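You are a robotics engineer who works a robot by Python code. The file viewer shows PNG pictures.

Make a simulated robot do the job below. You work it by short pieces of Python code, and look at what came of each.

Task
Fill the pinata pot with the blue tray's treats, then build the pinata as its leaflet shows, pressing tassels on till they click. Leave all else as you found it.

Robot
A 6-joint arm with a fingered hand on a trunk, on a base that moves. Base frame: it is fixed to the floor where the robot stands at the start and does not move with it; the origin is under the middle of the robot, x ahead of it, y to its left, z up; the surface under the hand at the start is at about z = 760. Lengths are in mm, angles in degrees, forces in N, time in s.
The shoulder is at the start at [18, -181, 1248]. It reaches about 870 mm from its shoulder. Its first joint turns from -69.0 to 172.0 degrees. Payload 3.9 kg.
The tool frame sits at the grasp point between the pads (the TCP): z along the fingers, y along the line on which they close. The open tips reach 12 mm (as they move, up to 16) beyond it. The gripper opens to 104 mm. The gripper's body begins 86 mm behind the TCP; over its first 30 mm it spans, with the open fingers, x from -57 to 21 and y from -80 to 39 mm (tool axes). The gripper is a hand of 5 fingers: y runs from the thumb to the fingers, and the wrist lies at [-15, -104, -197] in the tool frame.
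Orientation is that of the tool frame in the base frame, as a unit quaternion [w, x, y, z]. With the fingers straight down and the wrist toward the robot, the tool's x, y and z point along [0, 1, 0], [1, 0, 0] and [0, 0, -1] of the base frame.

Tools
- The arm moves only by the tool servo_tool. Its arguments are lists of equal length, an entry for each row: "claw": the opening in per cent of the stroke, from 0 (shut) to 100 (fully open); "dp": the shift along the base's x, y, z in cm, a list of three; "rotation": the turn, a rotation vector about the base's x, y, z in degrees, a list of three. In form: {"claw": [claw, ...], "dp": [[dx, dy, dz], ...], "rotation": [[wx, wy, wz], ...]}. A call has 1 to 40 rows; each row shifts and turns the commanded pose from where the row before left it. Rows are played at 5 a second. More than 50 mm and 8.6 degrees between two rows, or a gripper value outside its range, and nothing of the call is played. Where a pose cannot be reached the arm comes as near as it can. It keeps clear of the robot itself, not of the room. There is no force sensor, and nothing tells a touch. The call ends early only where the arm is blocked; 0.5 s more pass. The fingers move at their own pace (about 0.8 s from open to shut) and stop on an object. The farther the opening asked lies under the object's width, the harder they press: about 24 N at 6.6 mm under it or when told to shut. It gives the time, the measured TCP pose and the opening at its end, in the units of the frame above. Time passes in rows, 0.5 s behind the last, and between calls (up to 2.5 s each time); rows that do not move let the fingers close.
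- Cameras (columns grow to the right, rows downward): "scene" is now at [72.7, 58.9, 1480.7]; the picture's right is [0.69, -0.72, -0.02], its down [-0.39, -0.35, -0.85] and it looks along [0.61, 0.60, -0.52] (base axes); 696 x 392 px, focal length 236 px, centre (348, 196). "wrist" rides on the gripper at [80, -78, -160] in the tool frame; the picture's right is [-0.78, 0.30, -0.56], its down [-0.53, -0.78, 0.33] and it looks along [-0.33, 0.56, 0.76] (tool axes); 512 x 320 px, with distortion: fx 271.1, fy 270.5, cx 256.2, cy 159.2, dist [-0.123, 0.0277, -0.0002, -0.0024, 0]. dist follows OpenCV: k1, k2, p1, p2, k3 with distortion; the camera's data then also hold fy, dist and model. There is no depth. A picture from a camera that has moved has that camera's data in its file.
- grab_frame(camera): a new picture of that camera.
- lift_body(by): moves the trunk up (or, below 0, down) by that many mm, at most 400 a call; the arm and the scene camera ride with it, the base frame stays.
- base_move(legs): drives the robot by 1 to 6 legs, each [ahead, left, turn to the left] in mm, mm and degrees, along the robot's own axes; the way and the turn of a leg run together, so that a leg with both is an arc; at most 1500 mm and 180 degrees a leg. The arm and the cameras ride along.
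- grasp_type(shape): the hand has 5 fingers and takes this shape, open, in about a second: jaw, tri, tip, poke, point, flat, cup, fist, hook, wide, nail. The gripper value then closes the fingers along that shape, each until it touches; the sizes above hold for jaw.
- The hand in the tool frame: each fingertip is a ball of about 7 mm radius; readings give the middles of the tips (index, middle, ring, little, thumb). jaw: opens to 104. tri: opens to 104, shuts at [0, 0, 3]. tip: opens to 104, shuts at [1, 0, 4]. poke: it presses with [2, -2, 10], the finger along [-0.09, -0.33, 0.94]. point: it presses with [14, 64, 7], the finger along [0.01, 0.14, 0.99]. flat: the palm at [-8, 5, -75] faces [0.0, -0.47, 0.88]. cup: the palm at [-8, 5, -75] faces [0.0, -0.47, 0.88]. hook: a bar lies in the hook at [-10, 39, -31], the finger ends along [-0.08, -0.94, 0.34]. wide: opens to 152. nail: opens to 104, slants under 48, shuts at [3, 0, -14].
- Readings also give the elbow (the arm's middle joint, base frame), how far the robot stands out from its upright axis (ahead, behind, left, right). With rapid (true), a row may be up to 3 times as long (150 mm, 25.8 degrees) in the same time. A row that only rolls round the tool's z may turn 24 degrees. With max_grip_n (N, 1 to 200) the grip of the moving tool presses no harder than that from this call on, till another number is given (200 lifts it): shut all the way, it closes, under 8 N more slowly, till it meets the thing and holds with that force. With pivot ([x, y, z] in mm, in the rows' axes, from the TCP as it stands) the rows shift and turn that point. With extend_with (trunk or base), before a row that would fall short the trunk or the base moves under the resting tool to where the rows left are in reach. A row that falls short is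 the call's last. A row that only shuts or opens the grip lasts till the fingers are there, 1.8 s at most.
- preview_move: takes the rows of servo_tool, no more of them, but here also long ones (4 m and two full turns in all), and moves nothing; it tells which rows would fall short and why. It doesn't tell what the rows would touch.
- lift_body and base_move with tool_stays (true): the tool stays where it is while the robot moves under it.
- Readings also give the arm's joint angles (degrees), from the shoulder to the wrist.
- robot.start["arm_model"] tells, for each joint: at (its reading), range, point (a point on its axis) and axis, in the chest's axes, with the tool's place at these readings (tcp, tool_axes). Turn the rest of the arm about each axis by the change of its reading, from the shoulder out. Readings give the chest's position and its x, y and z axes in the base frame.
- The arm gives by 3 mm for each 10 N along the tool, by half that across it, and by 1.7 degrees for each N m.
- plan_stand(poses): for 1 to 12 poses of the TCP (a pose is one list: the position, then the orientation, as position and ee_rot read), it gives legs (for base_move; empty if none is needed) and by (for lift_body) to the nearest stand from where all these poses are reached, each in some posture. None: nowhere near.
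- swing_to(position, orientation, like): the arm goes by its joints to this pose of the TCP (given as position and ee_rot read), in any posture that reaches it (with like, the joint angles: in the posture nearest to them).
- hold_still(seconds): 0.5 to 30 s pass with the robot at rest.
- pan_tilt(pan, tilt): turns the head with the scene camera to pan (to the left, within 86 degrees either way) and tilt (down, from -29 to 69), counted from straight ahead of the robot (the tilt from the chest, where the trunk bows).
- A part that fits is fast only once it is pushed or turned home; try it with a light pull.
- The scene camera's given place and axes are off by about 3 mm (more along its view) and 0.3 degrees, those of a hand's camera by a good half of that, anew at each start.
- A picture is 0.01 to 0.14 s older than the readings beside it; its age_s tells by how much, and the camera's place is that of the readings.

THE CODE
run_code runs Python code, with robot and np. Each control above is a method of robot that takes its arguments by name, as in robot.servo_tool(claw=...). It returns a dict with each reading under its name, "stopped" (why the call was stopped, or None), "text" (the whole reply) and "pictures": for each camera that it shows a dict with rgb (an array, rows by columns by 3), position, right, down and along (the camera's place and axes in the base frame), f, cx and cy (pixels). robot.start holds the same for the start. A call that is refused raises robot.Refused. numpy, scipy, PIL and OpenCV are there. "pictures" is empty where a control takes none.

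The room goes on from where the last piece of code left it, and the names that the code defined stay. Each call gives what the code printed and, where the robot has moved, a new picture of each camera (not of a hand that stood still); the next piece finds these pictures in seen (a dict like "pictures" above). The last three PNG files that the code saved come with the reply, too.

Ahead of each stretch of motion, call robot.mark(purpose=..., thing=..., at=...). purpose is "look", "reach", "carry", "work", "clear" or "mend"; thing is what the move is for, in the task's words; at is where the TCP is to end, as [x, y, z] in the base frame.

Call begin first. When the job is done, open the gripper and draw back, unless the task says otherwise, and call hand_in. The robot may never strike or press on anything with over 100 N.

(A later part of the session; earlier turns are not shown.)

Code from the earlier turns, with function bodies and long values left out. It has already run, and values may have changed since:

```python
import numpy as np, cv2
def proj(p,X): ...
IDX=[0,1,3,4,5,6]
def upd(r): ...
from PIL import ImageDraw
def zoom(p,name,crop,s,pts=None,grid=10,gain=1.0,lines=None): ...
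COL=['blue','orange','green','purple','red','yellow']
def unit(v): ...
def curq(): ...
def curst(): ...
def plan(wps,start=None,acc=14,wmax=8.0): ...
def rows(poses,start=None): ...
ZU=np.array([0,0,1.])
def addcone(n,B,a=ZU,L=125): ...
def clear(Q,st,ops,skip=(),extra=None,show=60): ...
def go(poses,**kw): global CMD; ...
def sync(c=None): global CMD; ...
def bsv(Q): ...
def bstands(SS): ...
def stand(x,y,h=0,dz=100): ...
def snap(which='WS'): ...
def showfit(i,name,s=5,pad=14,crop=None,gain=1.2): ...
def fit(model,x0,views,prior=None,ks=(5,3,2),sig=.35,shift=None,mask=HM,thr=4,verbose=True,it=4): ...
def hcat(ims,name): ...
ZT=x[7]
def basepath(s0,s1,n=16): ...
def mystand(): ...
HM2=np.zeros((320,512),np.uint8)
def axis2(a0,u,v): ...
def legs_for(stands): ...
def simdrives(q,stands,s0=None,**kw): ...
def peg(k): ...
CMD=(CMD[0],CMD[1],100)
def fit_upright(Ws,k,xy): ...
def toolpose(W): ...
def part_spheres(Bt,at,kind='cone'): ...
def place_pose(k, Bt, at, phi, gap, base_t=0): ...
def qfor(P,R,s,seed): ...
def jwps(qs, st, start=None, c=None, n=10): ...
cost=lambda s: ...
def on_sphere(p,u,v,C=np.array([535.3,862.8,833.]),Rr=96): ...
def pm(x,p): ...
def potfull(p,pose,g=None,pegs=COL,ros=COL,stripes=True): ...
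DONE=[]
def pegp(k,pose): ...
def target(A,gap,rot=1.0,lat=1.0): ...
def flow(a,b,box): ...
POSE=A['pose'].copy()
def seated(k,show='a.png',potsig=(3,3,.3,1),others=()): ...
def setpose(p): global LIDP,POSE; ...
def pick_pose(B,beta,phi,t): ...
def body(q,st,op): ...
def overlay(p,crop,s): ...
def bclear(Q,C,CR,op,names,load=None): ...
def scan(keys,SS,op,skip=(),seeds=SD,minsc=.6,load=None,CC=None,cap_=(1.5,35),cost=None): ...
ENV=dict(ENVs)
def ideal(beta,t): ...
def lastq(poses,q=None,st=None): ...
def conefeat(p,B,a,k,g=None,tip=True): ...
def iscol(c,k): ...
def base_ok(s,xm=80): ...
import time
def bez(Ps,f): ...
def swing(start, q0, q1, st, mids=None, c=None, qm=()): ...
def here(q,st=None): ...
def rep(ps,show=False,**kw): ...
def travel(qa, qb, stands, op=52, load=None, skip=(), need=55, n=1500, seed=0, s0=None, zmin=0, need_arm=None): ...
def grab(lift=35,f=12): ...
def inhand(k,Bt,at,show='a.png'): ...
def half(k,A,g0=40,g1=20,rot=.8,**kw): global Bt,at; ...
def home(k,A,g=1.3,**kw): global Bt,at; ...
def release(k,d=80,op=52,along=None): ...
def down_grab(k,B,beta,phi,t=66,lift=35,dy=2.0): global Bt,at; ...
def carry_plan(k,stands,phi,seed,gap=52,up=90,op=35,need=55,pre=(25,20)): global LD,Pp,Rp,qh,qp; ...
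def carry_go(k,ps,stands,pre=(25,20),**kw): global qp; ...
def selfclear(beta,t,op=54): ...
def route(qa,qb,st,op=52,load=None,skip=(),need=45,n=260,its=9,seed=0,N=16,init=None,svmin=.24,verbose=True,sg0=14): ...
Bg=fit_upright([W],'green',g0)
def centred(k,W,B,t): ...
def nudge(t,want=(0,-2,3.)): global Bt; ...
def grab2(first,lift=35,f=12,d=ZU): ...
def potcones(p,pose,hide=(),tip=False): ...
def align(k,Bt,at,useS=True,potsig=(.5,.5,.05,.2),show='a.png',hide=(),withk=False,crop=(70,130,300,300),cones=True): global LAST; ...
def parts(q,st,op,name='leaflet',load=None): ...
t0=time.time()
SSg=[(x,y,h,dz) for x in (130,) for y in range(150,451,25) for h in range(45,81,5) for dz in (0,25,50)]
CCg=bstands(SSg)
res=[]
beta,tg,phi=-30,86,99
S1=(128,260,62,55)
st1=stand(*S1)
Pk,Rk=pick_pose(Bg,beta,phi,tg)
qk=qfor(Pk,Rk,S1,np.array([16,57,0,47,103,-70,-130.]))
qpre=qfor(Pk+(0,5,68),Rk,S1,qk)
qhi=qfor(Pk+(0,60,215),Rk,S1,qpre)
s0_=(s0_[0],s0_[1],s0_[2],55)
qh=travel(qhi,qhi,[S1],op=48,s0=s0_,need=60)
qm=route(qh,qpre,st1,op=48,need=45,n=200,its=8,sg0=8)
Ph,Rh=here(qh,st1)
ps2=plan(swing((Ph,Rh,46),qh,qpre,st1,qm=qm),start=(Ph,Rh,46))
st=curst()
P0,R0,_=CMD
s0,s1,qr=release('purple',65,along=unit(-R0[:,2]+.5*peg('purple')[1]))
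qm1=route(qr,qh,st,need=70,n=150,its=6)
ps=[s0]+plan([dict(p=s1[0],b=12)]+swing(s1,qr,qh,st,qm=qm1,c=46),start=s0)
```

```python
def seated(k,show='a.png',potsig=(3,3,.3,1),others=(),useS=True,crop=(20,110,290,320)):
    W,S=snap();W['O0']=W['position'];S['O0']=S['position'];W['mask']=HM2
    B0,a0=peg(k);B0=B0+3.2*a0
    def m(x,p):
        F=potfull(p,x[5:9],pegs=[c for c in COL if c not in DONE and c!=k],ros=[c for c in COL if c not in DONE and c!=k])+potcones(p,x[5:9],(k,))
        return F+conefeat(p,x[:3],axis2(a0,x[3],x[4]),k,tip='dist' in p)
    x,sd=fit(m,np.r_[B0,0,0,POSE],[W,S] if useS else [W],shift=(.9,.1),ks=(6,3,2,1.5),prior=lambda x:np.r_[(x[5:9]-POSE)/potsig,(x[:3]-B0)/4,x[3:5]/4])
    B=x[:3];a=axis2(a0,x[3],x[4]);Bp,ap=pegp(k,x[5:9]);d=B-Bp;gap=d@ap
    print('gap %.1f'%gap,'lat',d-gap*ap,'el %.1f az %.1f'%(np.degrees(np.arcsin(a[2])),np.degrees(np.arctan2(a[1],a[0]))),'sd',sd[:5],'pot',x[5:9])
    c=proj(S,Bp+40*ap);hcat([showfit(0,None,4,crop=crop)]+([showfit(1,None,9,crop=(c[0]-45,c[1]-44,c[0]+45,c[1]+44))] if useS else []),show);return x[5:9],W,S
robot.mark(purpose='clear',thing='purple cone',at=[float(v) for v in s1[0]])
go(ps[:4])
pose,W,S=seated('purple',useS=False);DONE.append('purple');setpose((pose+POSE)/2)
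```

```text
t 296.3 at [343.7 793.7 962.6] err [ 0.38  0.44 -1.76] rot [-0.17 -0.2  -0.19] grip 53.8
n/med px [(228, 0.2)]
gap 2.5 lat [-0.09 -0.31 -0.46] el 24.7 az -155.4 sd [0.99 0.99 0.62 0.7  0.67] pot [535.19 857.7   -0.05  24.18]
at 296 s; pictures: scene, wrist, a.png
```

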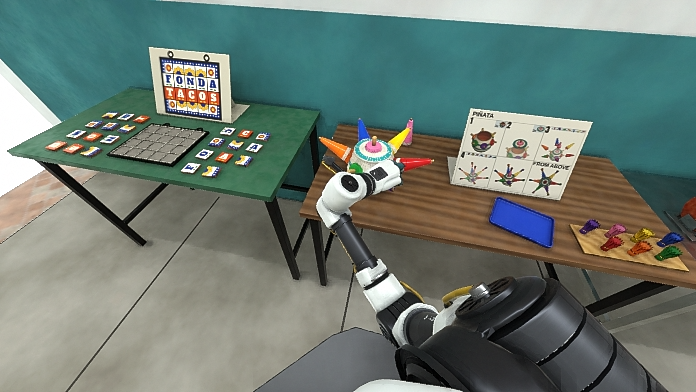

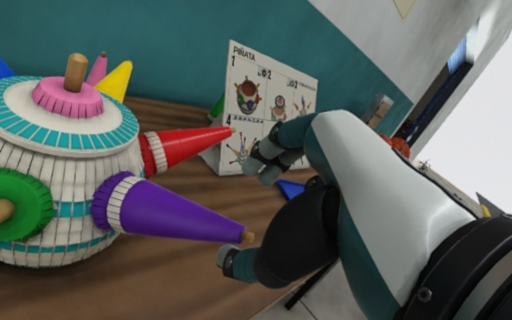

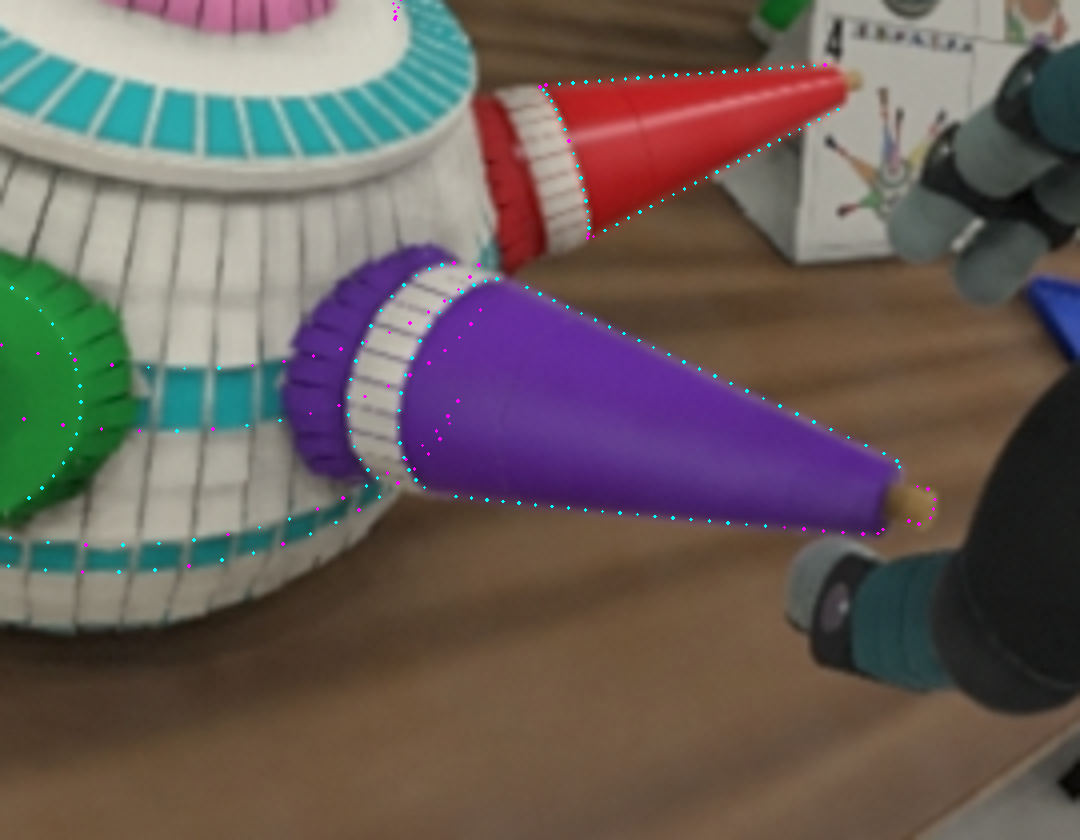

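```python
robot.mark(purpose='reach',thing='green cone',at=[float(v) for v in Pk])
go(ps[4:])
r=upd(robot.lift_body(by=55));sync();print(r['position'],mystand(),curq()[IDX],r['stands out'])
def drivecheck(stands,op,LD=None,lim=40):
    m={};s0=mystand();q=curq()
    for S_ in stands:
        for s in basepath(s0,(*S_[:3],s0[3])):
            for k_,v in clear([q],stand(*s),op,extra=LD,show=120).items(): m[k_]=min(m.get(k_,999),v[0])
        s0=(*S_[:3],s0[3])
    print('drive clear',m);assert not m or min(m.values())>lim
drivecheck([S1],48)
r=upd(robot.base_move(legs=legs_for([S1[:3]])));sync();print(r['text'])
W,S=snap()
```

```text
t 301.4 at [ 449.1  771.3 1038.9] err [ 1.46  1.3  -0.58] rot [0.31 0.14 0.07] grip 47.7
[448.5, 770.0, 1092.1] (-273.1, 793.3, 45.3, 55.0) [ 23.1  68.5  85.1  97.3 -74.5 -85.7] [529.0, 307.0, 284.0, 652.0]
drive clear {'leaflet': 50, 'wall': 72}
STOPPED stopped in leg 1: the robot was blocked (the scanner: something stands in the base's way); the commanded pose is now the measured one
time_s: 312.2
position: [794.1, 466.3, 1093.5]
ee_rot: [0.25, -0.345, 0.899, 0.1]
grip_width: 47.7
shape: tri
fingertips: [[8.9, 31.5, 4.7], [-8.7, 31.2, 3.5], [-25.6, -7.4, -56.6], [-36.8, -7.7, -61.6], [0.1, -31.8, 2.8]]
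joint angles: [23.2, 68.6, 0.0, 85.2, 97.4, -74.5, -85.6]
elbow: [558.6, 128.8, 1204.0]
trunk travel left (down, up): [-407.0, 50.0]
robot x, y, heading: [90.8, 299.6, 60.1]
stands out: [529.0, 304.0, 288.0, 652.0]
chest position: [79.5, 270.6, 1304.0]
chest axes: [[0.4937, 0.8696, -0.0082], [-0.8696, 0.4938, 0.0044], [0.0079, 0.005, 1.0]]
head pan, tilt: [-32.9, 46.1]
stopped in leg 1: the robot was blocked (the scanner: something stands in the base's way); the commanded pose is now the measured one
at 312 s; pictures: scene, wrist
```

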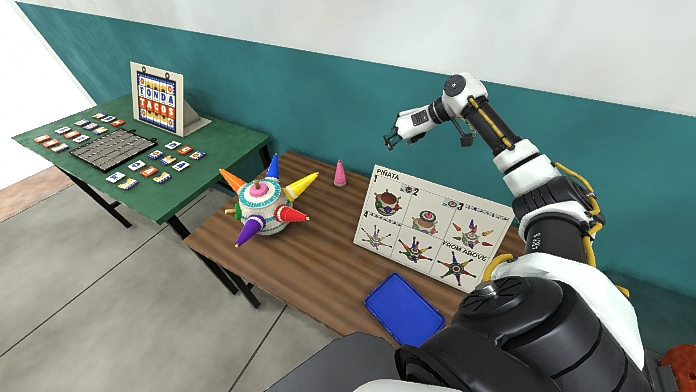

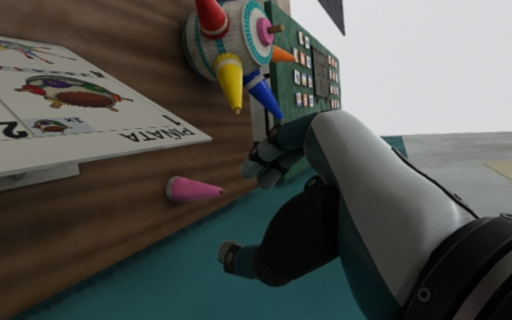

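```python
t0=time.time();here_=mystand();print(here_)
SSg=[(88,y,h,dz) for y in range(100,401,20) for h in range(54,81,3) for dz in (-25,0,20,40,55)]+[here_];CCg=bstands(SSg)
res=[]
for beta,t in ((-25,90),(-30,88),(-36,86),(-42,84),(-50,82)):
    for phi in (85,89,93,97,101):
      P,R=pick_pose(Bg,beta,phi,t)
      o=scan([(P,R),(P+(0,0,137-t),R),(P+(5,25,170-t),R)],SSg,48,skip=('c_green','tassels'),CC=CCg,cap_=(.9,35),minsc=.3)
      if o: res.append((o[0][0],beta,t,phi,o[0],[x[4] for x in o[1:3]]))
res.sort(key=lambda r:-r[0]);[print(r) for r in res[:12]];print(time.time()-t0)
```

```text
(90.8, 299.6, 60.1, 56.0)
(0.73, -30, 88, 97, (0.73, 0.66, 25, 'leaflet', (88, 200, 72, 0), [15, 67, 42, 110, -69, -124]), [(88, 180, 72, 0), (88, 220, 69, 0)])
(0.7, -36, 86, 97, (0.7, 0.63, 25, 'leaflet', (88, 200, 72, 0), [13, 67, 40, 116, -69, -135]), [(88, 160, 75, 0), (88, 220, 72, 0)])
(0.68, -30, 88, 101, (0.68, 0.61, 26, 'wall', (88, 200, 72, -25), [17, 69, 42, 110, -74, -126]), [(88, 220, 69, -25), (88, 180, 72, -25)])
(0.67, -25, 90, 101, (0.67, 0.61, 23, 'wall', (88, 200, 72, -25), [20, 68, 42, 105, -75, -117]), [(88, 220, 69, -25), (88, 240, 69, -25)])
(0.63, -36, 86, 101, (0.63, 0.58, 22, 'leaflet', (88, 200, 72, -25), [16, 69, 40, 116, -74, -136]), [(88, 160, 75, -25), (88, 220, 72, -25)])
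(0.6, -42, 84, 93, (0.6, 0.61, 21, 'leaflet', (88, 160, 75, 0), [4, 69, 45, 129, -59, -140]), [(88, 160, 75, 20), (88, 200, 72, 20)])
(0.59, -36, 86, 93, (0.59, 0.62, 20, 'leaflet', (88, 240, 66, 20), [21, 61, 39, 106, -70, -134]), [(88, 260, 66, 20), (88, 280, 66, 20)])
(0.53, -25, 90, 97, (0.53, 0.57, 18, 'leaflet', (88, 280, 66, 0), [21, 65, 40, 103, -76, -121]), [(88, 200, 72, -25), (88, 240, 69, -25)])
(0.52, -42, 84, 97, (0.52, 0.55, 18, 'leaflet', (88, 160, 75, -25), [5, 72, 44, 130, -64, -141]), [(88, 160, 75, 0), (88, 200, 72, 0)])
(0.51, -42, 84, 89, (0.51, 0.68, 17, 'leaflet', (88, 180, 72, 40), [12, 62, 39, 118, -59, -141]), [(88, 140, 75, 40), (88, 160, 75, 40)])
(0.43, -30, 88, 93, (0.43, 0.66, 14, 'leaflet', (88, 360, 60, -25), [15, 69, 44, 112, -76, -127]), [(88, 300, 63, 20), (88, 320, 63, 0)])
(0.43, -42, 84, 101, (0.43, 0.49, 15, 'leaflet', (88, 160, 75, -25), [17, 68, 35, 119, -74, -145]), [(88, 200, 72, -25), (88, 120, 78, -25)])
12.361553430557251
at 312 s; pictures: none, as the robot has not moved
```

```python
def overlay(S,q,st,op,name,crop,s=5):
    Sp,nh=body(q,st,op);im=zoom(S,None,crop,s,grid=0,gain=1.2);d=ImageDraw.Draw(im);x0,y0=max(crop[0],0),max(crop[1],0)
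    uv=proj(S,Sp[:,:3]);dist=np.linalg.norm(Sp[:,:3]-S['position'],axis=1)
    for i in list(range(nh-13,nh))+list(range(nh,len(Sp)-4)):
        e=unit(Sp[i,:3]-S['position']);a=unit(np.cross(e,ZU));b=np.cross(e,a);th=np.linspace(0,2*np.pi,24)
        c=proj(S,Sp[i,:3]+Sp[i,3]*(np.outer(np.cos(th),a)+np.outer(np.sin(th),b)));d.line([((u-x0+.5)*s,(v-y0+.5)*s) for u,v in c],fill=(255,0,255))
    im.save(name)
overlay(S,curq(),curst(),48,'a.png',(370,50,600,240),6)
```

```text
at 312 s; pictures: a.png
```

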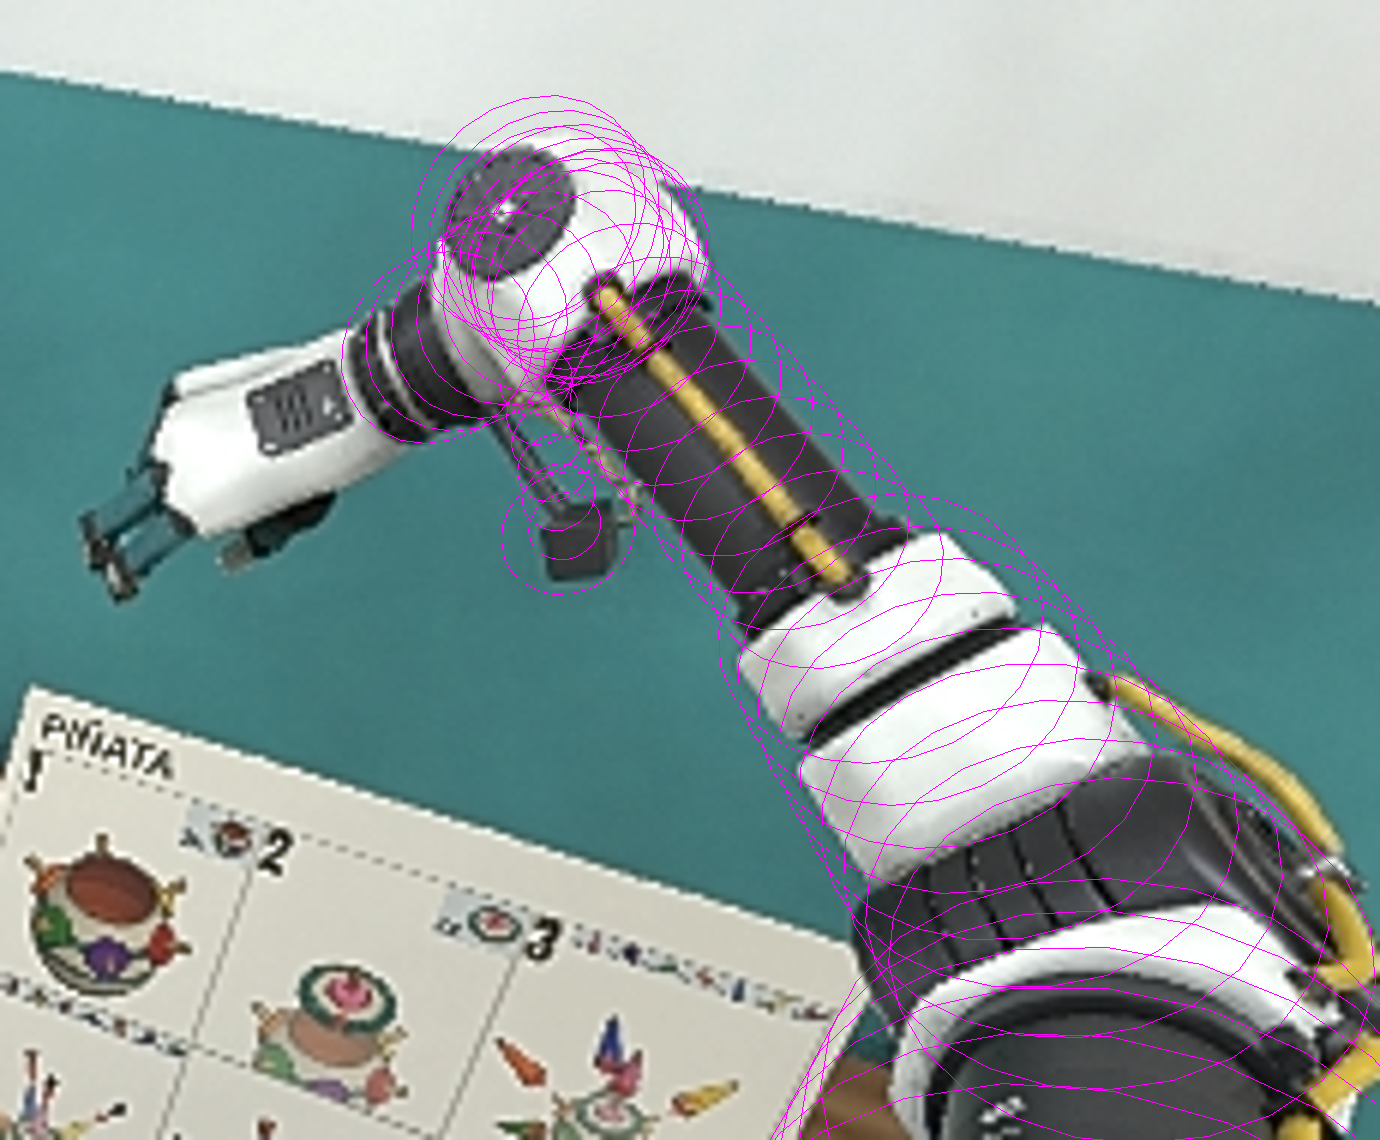

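```python
beta,tg,phi=-30,88,97
Pk,Rk=pick_pose(Bg,beta,phi,tg)
for S1 in ((88,200,72,0),(88,190,71,10),(88,200,72,55)):
    st1=stand(*S1);q=np.array([15,67,0,42,110,-69,-124.]);print(S1)
    for off in ((0,0,0),(0,0,25),(0,0,50),(3,20,80),(3,45,110),(0,70,150),(-10,100,190),(-40,130,230)):
        try:
            q=qfor(Pk+off,Rk,S1,q);print('   ',off,q[IDX].round(),bsv(q[None]),parts(q,st1,48),clear([q],st1,48,skip=('leaflet',),show=50))
        except AssertionError: print('   ',off,'x')
simdrives(curq(),[(88,200,72,55)],op=48)
```

```text
(88, 200, 72, 0)
    (0, 0, 0) [  15.   67.   42.  110.  -69. -124.] [0.16] hand 65 cam 51[799 173 955] arm 31[ 754  188 1089   32] {'wall': (47, 0, 'arm'), 'c_green': (5, 0, 'hand')}
    (0, 0, 25) [   9.   71.   48.  116.  -67. -121.] [0.18] hand 74 cam 39[799 173 980] arm 55[ 754  181 1112   32] {'wall': (46, 0, 'arm'), 'c_green': (15, 0, 'hand')}
    (0, 0, 50) [   3.   76.   52.  123.  -65. -119.] [0.18] hand 69 cam 28[ 799  173 1005] arm 80[ 755  176 1137   32] {'wall': (46, 0, 'arm'), 'c_green': (19, 0, 'hand')}
    (3, 20, 80) [   8.   77.   55.  118.  -66. -114.] [0.18] hand 57 cam 30[ 802  193 1035] arm 99[ 697  144 1161   43] {'wall': (42, 0, 'arm'), 'c_green': (35, 0, 'hand')}
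    (3, 45, 110) [  14.   76.   57.  111.  -69. -107.] [0.18] hand 46 cam 44[ 802  218 1065] arm 108[ 696  160 1170   43] {'wall': (41, 0, 'arm')}
    (0, 70, 150) [  22.   75.   60.  104.  -73. -100.] [0.19] hand 51 cam 73[ 799  243 1105] arm 122[ 695  177 1184   43] {'wall': (43, 0, 'arm')}
    (-10, 100, 190) [ 31.  72.  64.  96. -78. -93.] [0.22] hand 59 cam 104[ 789  273 1145] arm 133[ 691  201 1194   43] {}
    (-40, 130, 230) [ 32.  72.  74.  94. -78. -82.] [0.23] hand 64 cam 136[ 759  303 1185] arm 150[ 647  184 1197   46] {}
(88, 190, 71, 10)
    (0, 0, 0) [  24.   62.   37.  101.  -72. -125.] [0.13] hand 65 cam 51[799 173 955] arm 29[ 752  193 1087   32] {'wall': (47, 0, 'arm'), 'c_green': (5, 0, 'hand')}
    (0, 0, 25) [  17.   66.   45.  107.  -70. -120.] [0.18] hand 74 cam 39[799 173 980] arm 50[ 751  183 1107   32] {'wall': (46, 0, 'arm'), 'c_green': (15, 0, 'hand')}
    (0, 0, 50) [  13.   70.   51.  112.  -68. -117.] [0.2] hand 69 cam 28[ 799  173 1005] arm 72[ 751  176 1130   32] {'wall': (46, 0, 'arm'), 'c_green': (19, 0, 'hand')}
    (3, 20, 80) [  17.   70.   53.  107.  -70. -112.] [0.2] hand 57 cam 30[ 802  193 1035] arm 89[ 693  147 1148   43] {'wall': (42, 0, 'arm'), 'c_green': (35, 0, 'hand')}
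    (3, 45, 110) [  23.   69.   55.  101.  -73. -106.] [0.21] hand 46 cam 44[ 802  218 1065] arm 98[ 693  165 1158   43] {'wall': (41, 0, 'arm')}
    (0, 70, 150) [  30.   68.   58.   95.  -76. -100.] [0.22] hand 51 cam 73[ 799  243 1105] arm 114[ 692  183 1174   43] {'wall': (43, 0, 'arm')}
    (-10, 100, 190) [ 37.  66.  62.  89. -81. -93.] [0.25] hand 59 cam 104[ 789  273 1145] arm 128[ 687  208 1188   43] {}
    (-40, 130, 230) [ 38.  65.  72.  86. -82. -83.] [0.29] hand 64 cam 136[ 759  303 1185] arm 144[ 653  203 1193   45] {}
(88, 200, 72, 55)
    (0, 0, 0) x
    (0, 0, 25) [  34.   60.   22.   95.  -75. -135.] [0.] hand 74 cam 38[798 173 980] arm 64[ 757  211 1122   32] {'wall': (49, 0, 'hand'), 'c_green': (15, 0, 'hand')}
    (0, 0, 50) [  17.   65.   40.  107.  -70. -125.] [0.15] hand 69 cam 28[ 799  173 1005] arm 81[ 753  191 1139   32] {'wall': (47, 0, 'arm'), 'c_green': (19, 0, 'hand')}
    (3, 20, 80) [  18.   67.   45.  106.  -70. -119.] [0.18] hand 57 cam 30[ 802  193 1035] arm 102[ 753  202 1160   32] {'wall': (43, 0, 'arm'), 'c_green': (35, 0, 'hand')}
    (3, 45, 110) [  20.   67.   49.  103.  -71. -113.] [0.2] hand 46 cam 44[ 802  218 1065] arm 118[ 691  176 1179   43] {'wall': (42, 0, 'arm')}
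    (0, 70, 150) [  23.   68.   55.  100.  -72. -105.] [0.22] hand 51 cam 73[ 799  243 1105] arm 137[ 691  187 1198   43] {'wall': (43, 0, 'arm')}
    (-10, 100, 190) [ 27.  68.  61.  95. -74. -97.] [0.24] hand 59 cam 104[ 789  273 1145] arm 153[ 687  204 1215   43] {}
    (-40, 130, 230) [ 25.  70.  72.  94. -72. -86.] [0.26] hand 64 cam 136[ 759  303 1185] arm 176[ 665  199 1232   44] {}
drive {'leaflet': (52, 'hand')} maxx 91 legs 467 tcp end [ 742.63  508.95 1092.38]
at 312 s; pictures: none, as the robot has not moved
```

```python
S1=(89,205,72.3,55);drivecheck([S1],48)
r=upd(robot.base_move(legs=legs_for([S1[:3]])));sync();print(r['stopped'],r['robot x, y, heading'],r['position'])
s=mystand();st1=stand(s[0],s[1],s[2],0);q=np.array([15,67,0,42,110,-69,-124.])
for off in ((0,0,0),(0,0,50),(3,20,80),(0,70,150),(-10,100,190)):
    q=qfor(Pk+off,Rk,st1,q);print('   ',off,q[IDX].round(),bsv(q[None]),parts(q,st1,48),clear([q],st1,48,skip=('leaflet',),show=50))
```

```text
drive clear {'wall': 109, 'leaflet': 53}
None [88.6, 202.0, 72.5] [740.6, 513.7, 1093.7]
    (0, 0, 0) [  12.   68.   43.  113.  -68. -124.] [0.17] hand 65 cam 51[799 173 955] arm 33[ 755  187 1091   32] {'wall': (47, 0, 'arm'), 'c_green': (5, 0, 'hand')}
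    (0, 0, 50) [  -0.   78.   52.  127.  -63. -120.] [0.17] hand 69 cam 28[ 799  173 1005] arm 83[ 770  186 1138   32] {'wall': (46, 0, 'arm'), 'c_green': (19, 0, 'hand')}
    (3, 20, 80) [   4.   79.   55.  123.  -65. -115.] [0.16] hand 57 cam 30[ 802  193 1035] arm 104[ 757  190 1162   32] {'wall': (42, 0, 'arm'), 'c_green': (35, 0, 'hand')}
    (0, 70, 150) [  18.   77.   61.  109.  -71. -101.] [0.18] hand 51 cam 73[ 799  243 1105] arm 128[ 697  175 1191   43] {'wall': (43, 0, 'arm')}
    (-10, 100, 190) [ 27.  74.  65. 100. -75. -93.] [0.2] hand 59 cam 104[ 789  273 1145] arm 138[ 692  197 1200   43] {}
at 314 s; pictures: scene, wrist
```

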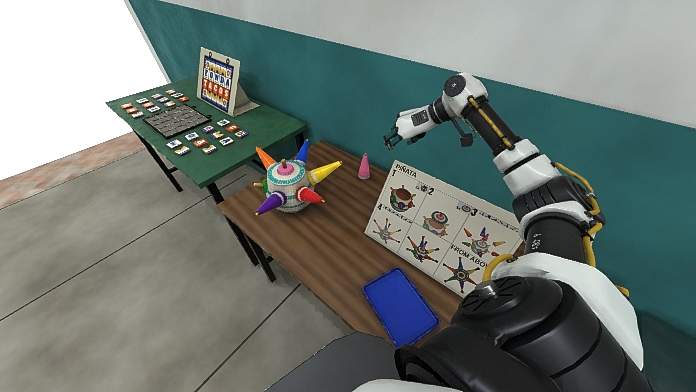

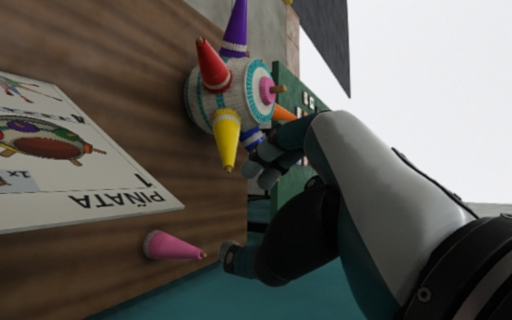

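```python
ps=plan([dict(p=Pk+(-3,75,210),R=Rk,v=35)]);Q=rep(ps,True);go(ps)
r=upd(robot.lift_body(by=-55));sync();print(r['stopped'],r['position'],mystand(),curq()[IDX])
W,S=snap();B=fit_upright([W],'green',Bg[:2]);print(B)
pts=proj(W,np.array([[744,y,1024] for y in range(260,529,20)]+[[744,528,1024]]+[[957,y,761] for y in range(350,900,50)],float));zoom(W,'a.png',(0,0,512,320),3,pts=pts,gain=1.6,grid=0)
overlay(S,curq(),curst(),48,'b.png',(380,90,610,280),5)
```

```text
rows 7 ikerr 0.0001 margin 40 maxdq 6 qend [ 25.  72.  59. 100. -75. -99.] clear {'wall': (45, 6, 'arm'), 'leaflet': (44, 2, 'hand')}
  sv min 0.20 j2 min 68
[[ 748  508 1092   24   68   83   97  -75  -87]
 [ 764  493 1087   22   70   80   99  -73  -89]
 [ 789  473 1081   20   73   76  102  -72  -91]
 [ 814  451 1074   19   74   71  103  -71  -94]
 [ 839  430 1067   21   74   66  103  -72  -97]
 [ 855  417 1063   23   73   61  101  -74  -99]
 [ 861  411 1061   25   72   59  100  -75  -99]]
t 315.9 at [ 861.6  412.1 1062.2] err [0.53 0.77 0.83] rot [-0.17  0.14  0.12] grip 47.7
None [861.7, 411.9, 1007.9] (88.6, 202.1, 72.5, 1.0) [ 20.   76.3  62.1 106.2 -71.5 -99. ]
n/med px [(58, 0.29)]
[864.76 335.58 760.53]
at 317 s; pictures: scene, wrist, a.png, b.png
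```

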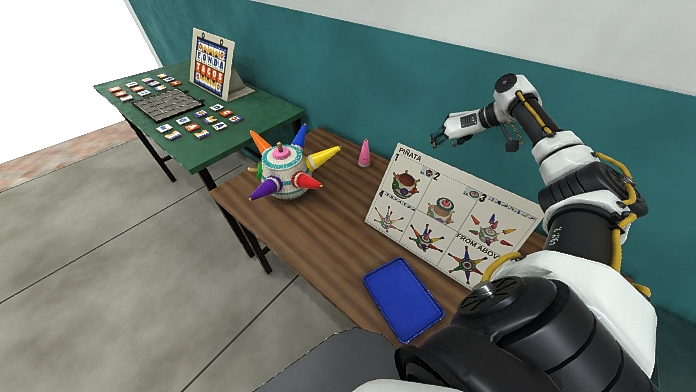

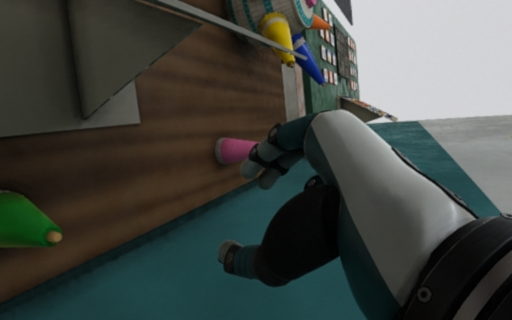

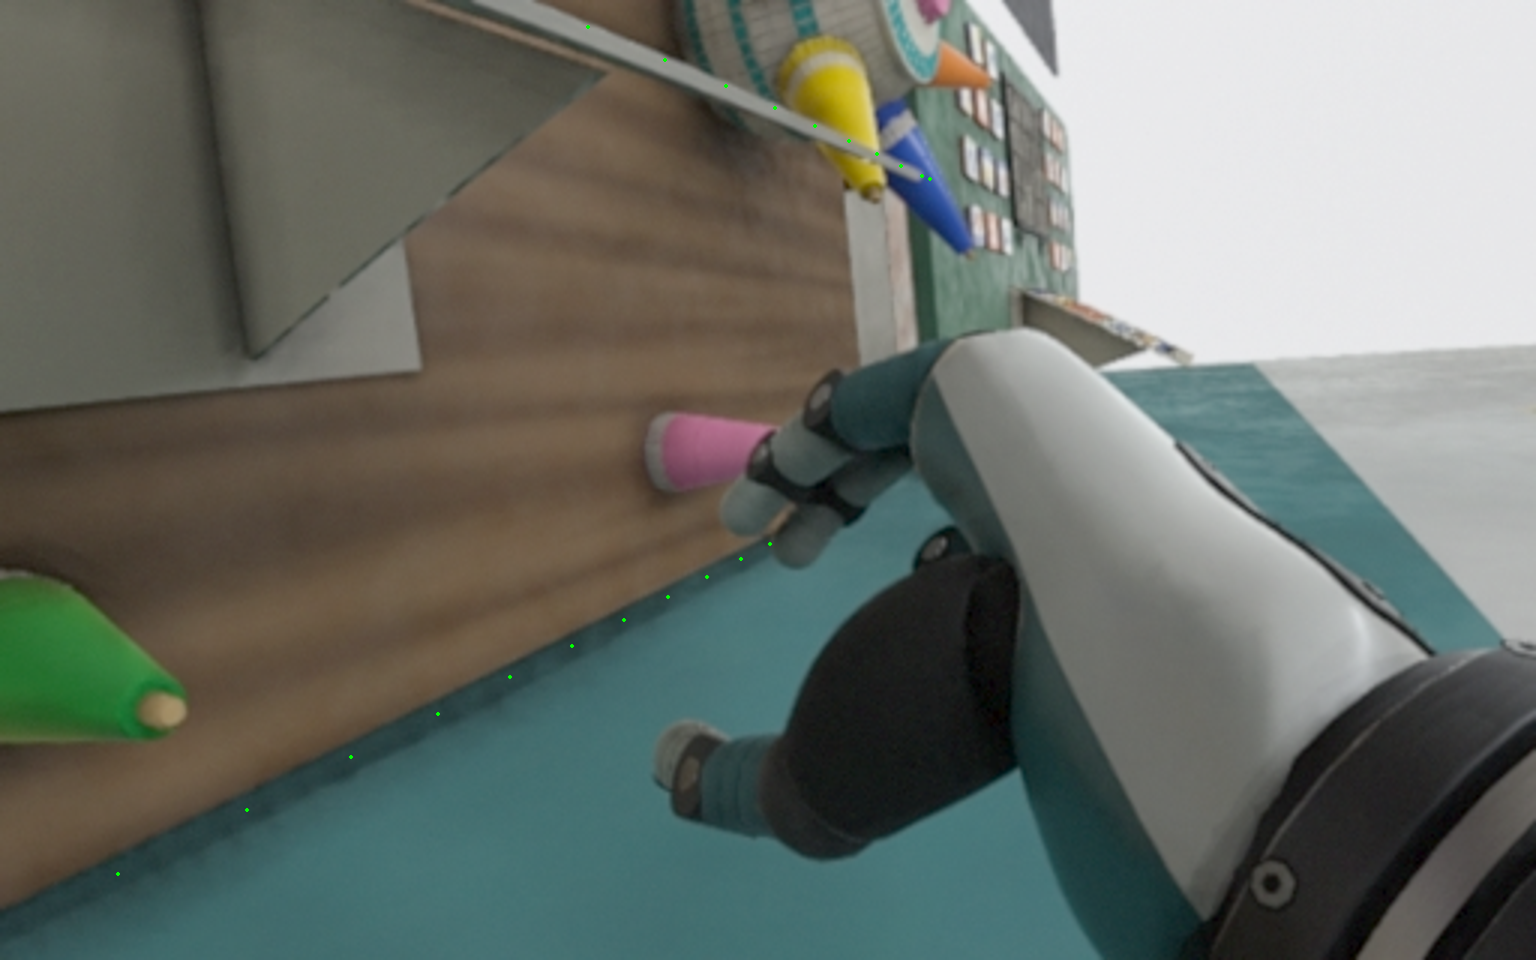

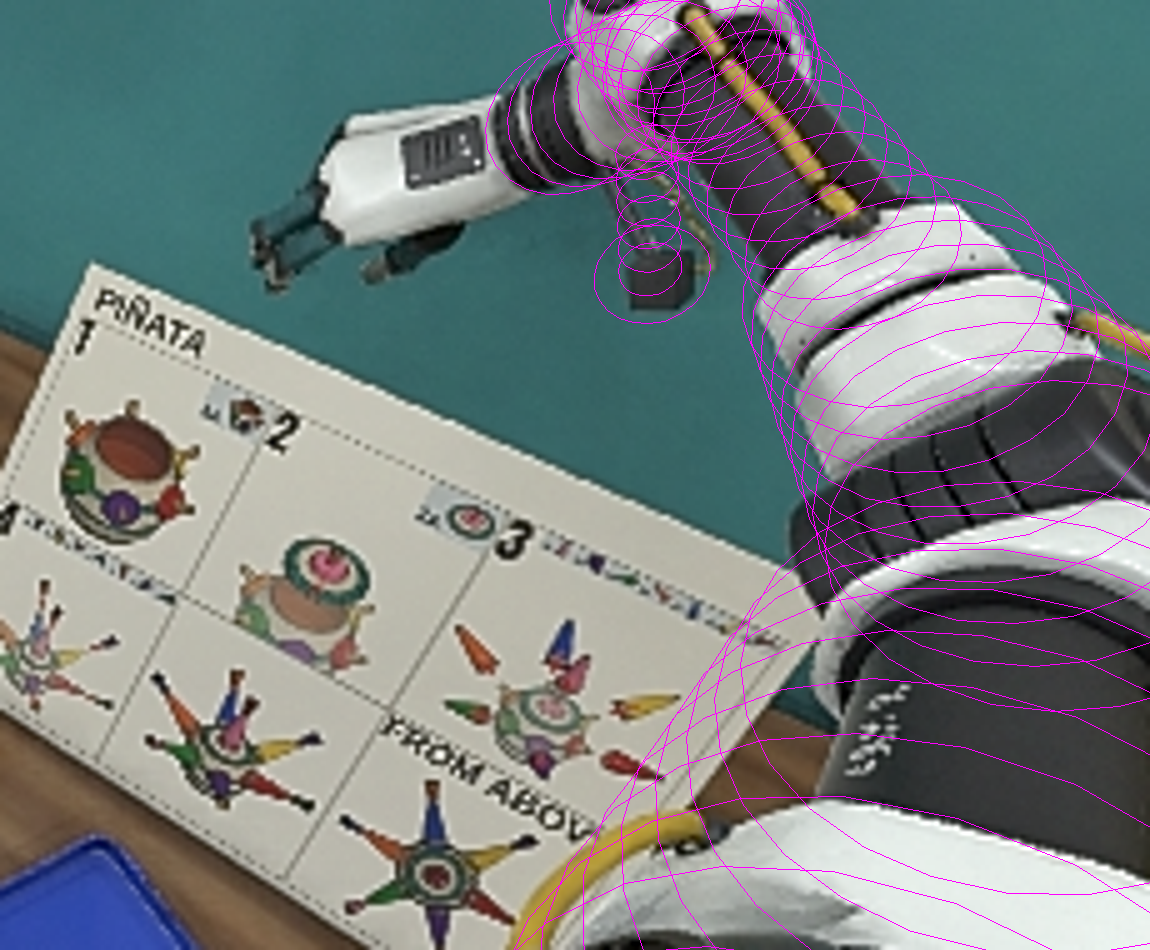

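```python
Bg=np.r_[865.2,336.5,ZT];addcone('c_green',Bg,ZU,129);Pk,Rk=pick_pose(Bg,beta,phi,tg)
ps=plan([dict(p=Pk+(3,18,85),R=Rk,v=25,b=20),dict(p=Pk+(1,3,55),v=15)]);Q=rep(ps,True)
print(robot.preview_move(**rows(ps+plan([dict(p=Pk,v=15)],start=ps[-1])))['text'])
go(ps);print(mystand())
W,S=snap();B=fit_upright([W],'green',Bg[:2]);print(B);showfit(0,'a.png',5,gain=1.5)
```

```text
rows 7 ikerr 0.0001 margin 41 maxdq 5 qend [   3.   77.   51.  123.  -65. -119.] clear {'wall': (43, 3, 'arm'), 'leaflet': (27, 5, 'hand'), 'c_green': (20, 6, 'hand')}
  sv min 0.16 j2 min 76
[[ 862  406 1000   19   76   60  107  -71 -101]
 [ 864  391  983   14   78   59  113  -69 -105]
 [ 865  376  964    9   79   57  118  -67 -109]
 [ 866  360  944    6   79   55  121  -66 -113]
 [ 866  350  928    4   78   53  123  -65 -116]
 [ 866  342  914    3   77   52  123  -65 -118]
 [ 865  339  906    3   77   51  123  -65 -119]]
every row is in reach
fingertips at the last pose, as now bent (base frame): [[838.0, 355.0, 842.0], [850.0, 365.0, 851.0], [862.0, 326.0, 910.0], [869.0, 330.0, 922.0], [885.0, 312.0, 847.0]]
t 319.8 at [863.5 338.8 903.9] err [-1.56  0.28 -2.47] rot [-0.07  0.18  0.14] grip 47.7
(88.6, 202.1, 72.5, 1.0)
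n/med px [(84, 0.18)]
[864.42 335.07 761.  ]
at 320 s; pictures: scene, wrist, a.png
```

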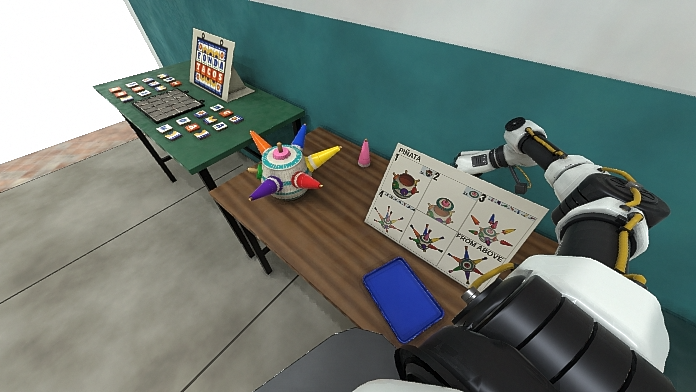

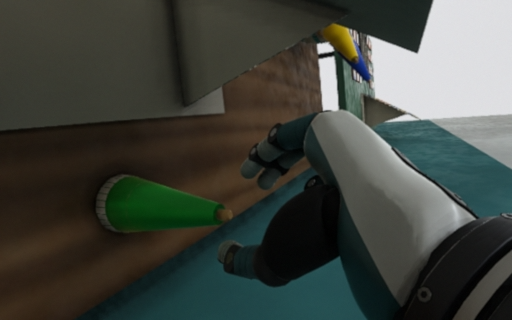

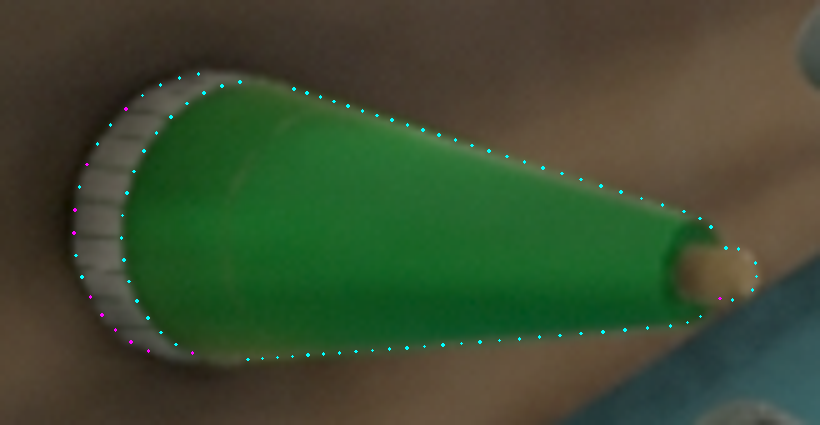

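```python
Bg=np.r_[B[:2],ZT];addcone('c_green',Bg,ZU,129);tg=85.5;Pk,Rk=pick_pose(Bg,beta,phi,tg);Pk=Pk+1.0*Rk[:,1]+(1,0,1.5)
ps=plan([dict(p=Pk,R=Rk,v=14)]);Q=rep(ps);go(ps);print(mystand(),parts(curq(),curst(),48))
W,S=snap();Bt,at=centred('green',W,Bg,tg)
```

```text
rows 5 ikerr 0.0001 margin 39 maxdq 3 qend [  15.   67.   41.  111.  -69. -125.] clear {'wall': (45, 0, 'arm'), 'leaflet': (30, 0, 'hand'), 'c_green': (4, 4, 'hand')}
  sv min 0.15 j2 min 67
t 321.3 at [862.9 334.7 852.4] err [-0.73 -0.16  2.03] rot [ 0.09 -0.03  0.29] grip 47.7
(88.6, 202.1, 72.5, 1.0) hand 63 cam 46[796 170 959] arm 37[ 750  185 1094   32]
n/med px [(58, 0.3)]
base [866.53 335.12 760.72] [0.006, -0.01, 1.0] grasp in tool [-0.64 -5.74  8.  ]
at 321 s; pictures: scene, wrist, a.png
```

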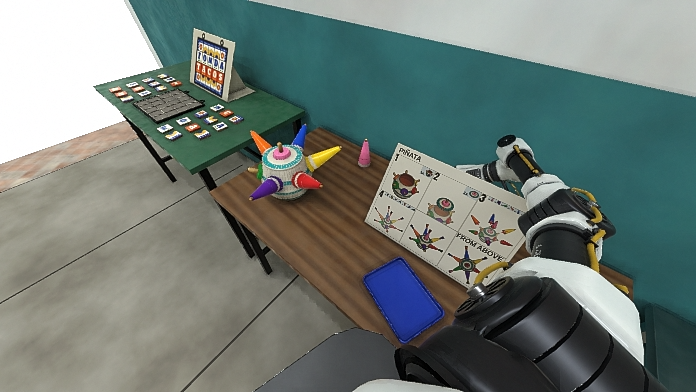

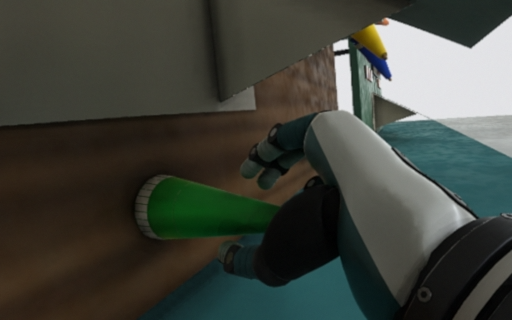

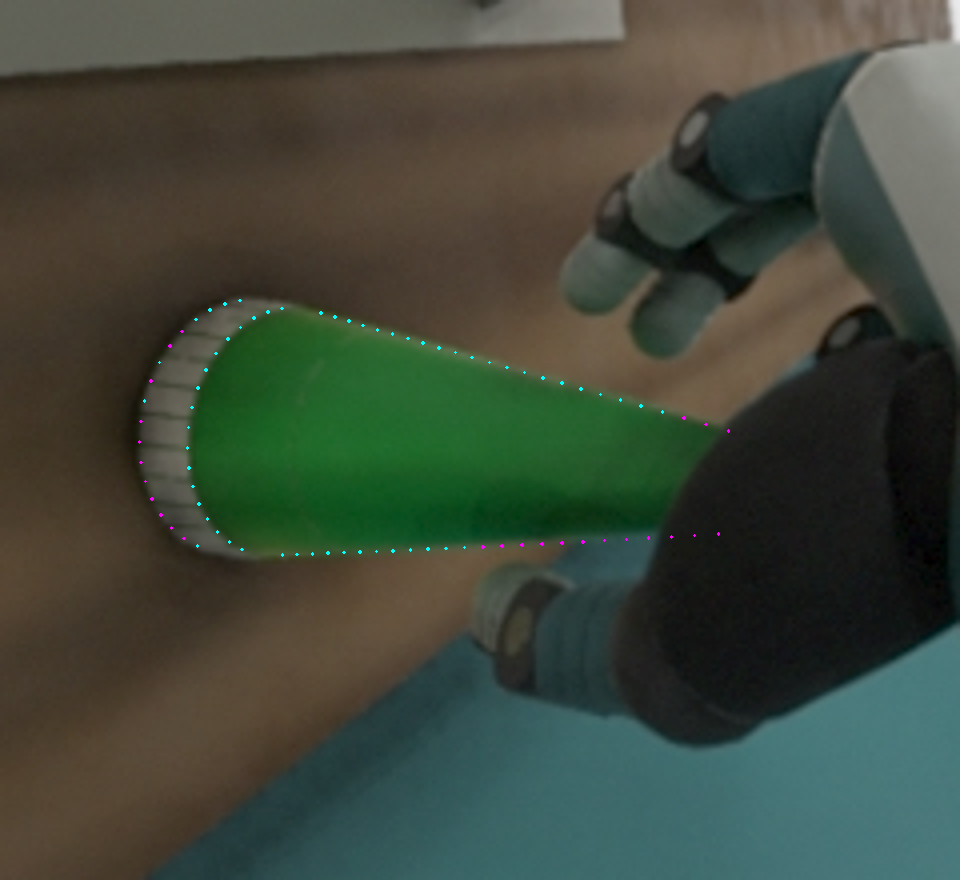

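```python
f=nudge(tg);f=(f[0]+(0,0,-4),f[1],f[2]);Bt=Bt+4*at
print(f[0]-CMD[0],robot.preview_move(**rows([f]))['text'][:40]);Q=rep([f])
robot.mark(purpose='carry',thing='green cone onto its peg',at=[float(v) for v in peg('green')[0]+88*peg('green')[1]])
grab2(f,lift=30,f=14);ENV.pop('c_green')
Bt,at=inhand('green',Bt,at)
```

```text
[ 4.79 -0.89 -4.05] every row is in reach
fingertips at the 
rows 1 ikerr 0.0002 margin 28 maxdq 0 qend [  27.   64.   30.  102.  -74. -130.] clear {'wall': (44, 0, 'arm'), 'leaflet': (29, 0, 'arm'), 'c_green': (-1, 0, 'hand')}
  sv min 0.07 j2 min 64
t 324.2 at [866.8 333.7 874.6] err [-1.62 -0.26 -1.72] rot [-0.    0.09  0.03] grip 18.6
[[8.6, 14.2, 4.2], [-8.9, 13.8, 4.0], [-25.0, -3.8, -66.2], [-37.6, -6.2, -70.1], [-0.2, -22.6, 3.1]]
n/med px [(72, 0.27)]
in tool [43.03 -3.67 79.93] [-0.504, -0.006, -0.864] world axis [0.009, -0.002, 1.0] sd [0.26 0.47 0.63 0.86 0.4 ]
at 324 s; pictures: scene, wrist, a.png
```

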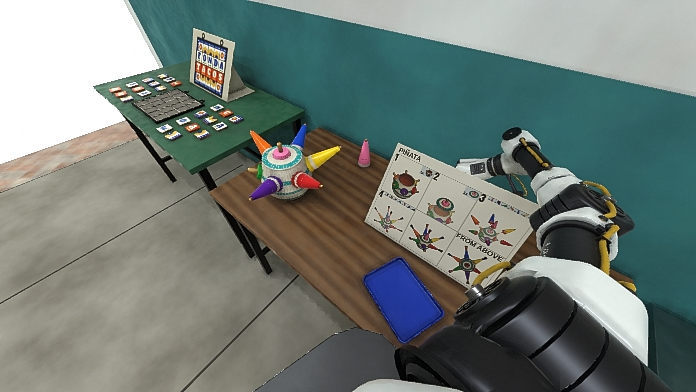

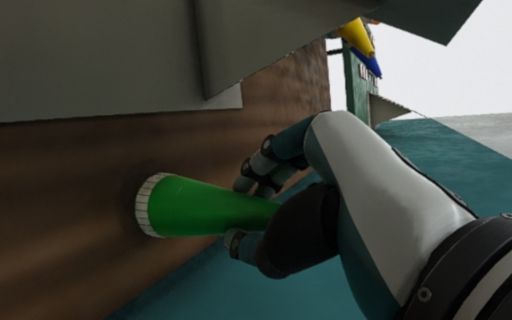

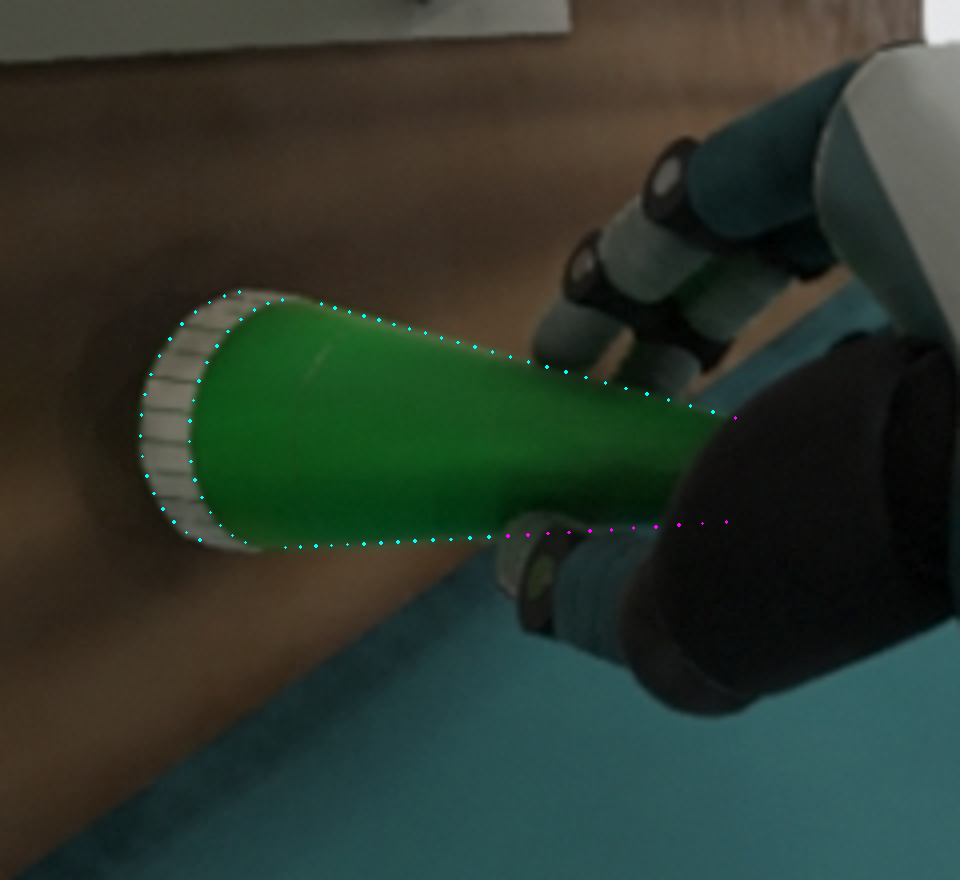

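```python
LD=part_spheres(Bt,at);st=curst();q0=curq()
SS=[(x,y,h,0) for x in range(-280,41,40) for y in range(450,901,50) for h in (60,70,80,90,100)];SS=[s for s in SS if base_ok(s)];CC=bstands(SS)
for phi in (-30,-45,-60,-75,-90):
    keys=[place_pose('green',Bt,at,phi,g) for g in (90,2)]
    print(phi,scan(keys,SS,52,skip=('tassels',),CC=CC,cost=lambda s:.0002*np.hypot(s[0]+50,s[1]-600)+.002*abs(s[2]-70))[:3])
```

```text
-30 [(0.95, 1.57, 52, 'pegs', (-280, 600, 70, 0), [44, 6, 66, -21, -92, -108]), (0.95, 1.56, 52, 'pegs', (-280, 550, 70, 0), [54, 3, 48, -24, -84, -104]), (0.94, 1.57, 52, 'pegs', (-200, 500, 80, 0), [49, 5, 56, -25, -91, -98])]
-45 [(0.96, 1.5, 52, 'pegs', (-240, 650, 70, 0), [28, 3, 89, -30, -89, -99]), (0.95, 1.64, 52, 'pegs', (-280, 600, 70, 0), [39, 5, 71, -28, -82, -96]), (0.95, 1.86, 52, 'pegs', (-280, 650, 70, 0), [31, 8, 84, -25, -87, -99])]
-60 [(0.96, 1.59, 52, 'pegs', (-240, 700, 70, 0), [17, 4, 99, -36, -80, -87]), (0.95, 1.54, 52, 'pegs', (-280, 600, 70, 0), [35, 3, 71, -38, -72, -81]), (0.95, 1.74, 52, 'pegs', (-280, 650, 70, 0), [27, 6, 84, -34, -76, -84])]
-75 [(0.95, 1.65, 52, 'pegs', (-280, 650, 70, 0), [24, 5, 80, -47, -66, -66]), (0.95, 1.74, 52, 'pegs', (-240, 750, 70, 0), [6, 6, 105, -44, -72, -70]), (0.95, 1.6, 52, 'pegs', (-200, 600, 80, 0), [21, 4, 84, -52, -74, -60])]
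-90 [(0.95, 1.63, 52, 'pegs', (-280, 650, 70, 0), [24, 4, 74, -62, -60, -43]), (0.95, 1.68, 52, 'pegs', (-240, 750, 70, 0), [5, 5, 99, -59, -64, -49]), (0.95, 1.57, 52, 'pegs', (-200, 600, 80, 0), [21, 4, 77, -66, -70, -40])]
at 324 s; pictures: none, as the robot has not moved
```

```python
S1=(-270,670,70,0);phi=-50;stands=[S1]
Pp,Rp=place_pose('green',Bt,at,phi,52);qp=qfor(Pp,Rp,S1,np.array([28,6,0,88,-30,-85,-95.]));print(qp[IDX].round(),Pp)
Pe=Pk+(-5,85,175);qe=qfor(Pe,Rk,st,np.array([20,76,0,62,106,-71,-99.]));print(qe[IDX].round(),bsv(qe[None]),clear([qe],st,30,extra=LD,show=90))
qh=travel(qe,qp,stands,op=30,load=LD,need=60);simdrives(qh,stands,op=30,extra=LD)
qm=route(qe,qh,st,op=30,load=LD,need=60,its=8)
ps=plan([dict(p=Pk+(2,4,55),R=Rk,v=15,b=15),dict(p=Pk+(3,20,85),v=22,b=15),dict(p=Pe,v=30,b=20)]+swing((Pe,Rk,0),qe,qh,st,qm=qm));Q=rep(ps,True,extra=LD)
Ph,Rh=here(qh,stand(*S1));ap=peg('green')[1]
ps2=plan(swing((Ph,Rh,0),qh,qp,stand(*S1),mids=[Pp+50*ap+(0,0,50)]),start=(Ph,Rh,0));Q=rep(ps2,True,q=qh,st=stand(*S1),extra=LD)
```

```text
[ 23.  13.  90. -22. -83. -93.] [348.78 991.69 929.48]
[ 25.  75.  62. 102. -74. -97.] [0.19] {'wall': (47, 0, 'arm'), 'leaflet': (59, 0, 'hand')}
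travel [ 42.  24.  83. -14. -85. -97.] cost 687 clear 60 sv 0.63 here [ 789.  574. 1088.] there [ 446. 1011. 1087.]
drive {'wall': (77, 'load'), 'leaflet': (60, 'hand'), 'pot': (60, 'load')} maxx 89 legs 469 tcp end [ 446.36 1011.37 1086.99]
route cost 455 len 455 sv 0.19 clear [43. 54. 64. 69. 71. 68. 68. 70. 71. 72. 73. 73. 72. 67. 62. 59.]
rows 19 ikerr 0.0002 margin 27 maxdq 15 qend [ 42.  24.  83. -14. -85. -97.] clear {'table': (19, 0, 'load'), 'wall': (43, 3, 'arm'), 'leaflet': (27, 2, 'hand')}
  sv min 0.16 j2 min 24
[[ 868  336  886   10   72   46  116  -68 -121]
 [ 866  339  901    7   74   50  119  -67 -119]
 [ 866  346  919    5   77   52  121  -66 -117]
 [ 866  358  939    6   78   55  120  -66 -114]
 [ 864  375  963    9   79   58  118  -66 -109]
 [ 862  392  987   13   78   60  113  -68 -104]
 [ 860  409 1011   20   77   62  107  -71  -99]
 [ 855  436 1035   28   73   64   98  -75  -94]
 [ 846  473 1057   34   68   68   88  -77  -89]
 [ 834  509 1079   40   62   73   76  -80  -85]
 [ 822  542 1097   45   55   78   61  -83  -82]
 [ 812  561 1102   46   49   82   48  -86  -82]
 [ 805  571 1101   46   43   84   35  -88  -83]
 [ 800  575 1096   45   38   85   23  -88  -86]
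 [ 796  575 1090   44   33   86   12  -88  -89]
 [ 792  573 1087   43   29   85    1  -88  -92]
 [ 789  572 1087   42   26   84   -7  -86  -95]
 [ 787  572 1089   42   24   84  -12  -86  -97]
 [ 787  571 1090   42   24   83  -14  -85  -97]]
rows 8 ikerr 0.0001 margin 27 maxdq 4 qend [ 23.  13.  90. -22. -83. -93.] clear {'pot': (42, 7, 'load'), 'pegs': (3, 7, 'load')}
  sv min 0.64 j2 min 12
[[ 439 1012 1082   41   23   84  -14  -86  -97]
 [ 422 1012 1070   39   21   87  -16  -87  -97]
 [ 397 1013 1050   36   18   90  -19  -88  -96]
 [ 367 1011 1020   32   14   92  -22  -88  -96]
 [ 347 1007  986   28   12   93  -24  -87  -95]
 [ 342 1000  955   25   12   92  -24  -85  -94]
 [ 347  994  937   23   12   91  -23  -83  -93]
 [ 349  992  929   23   13   90  -22  -83  -93]]
at 324 s; pictures: none, as the robot has not moved
```

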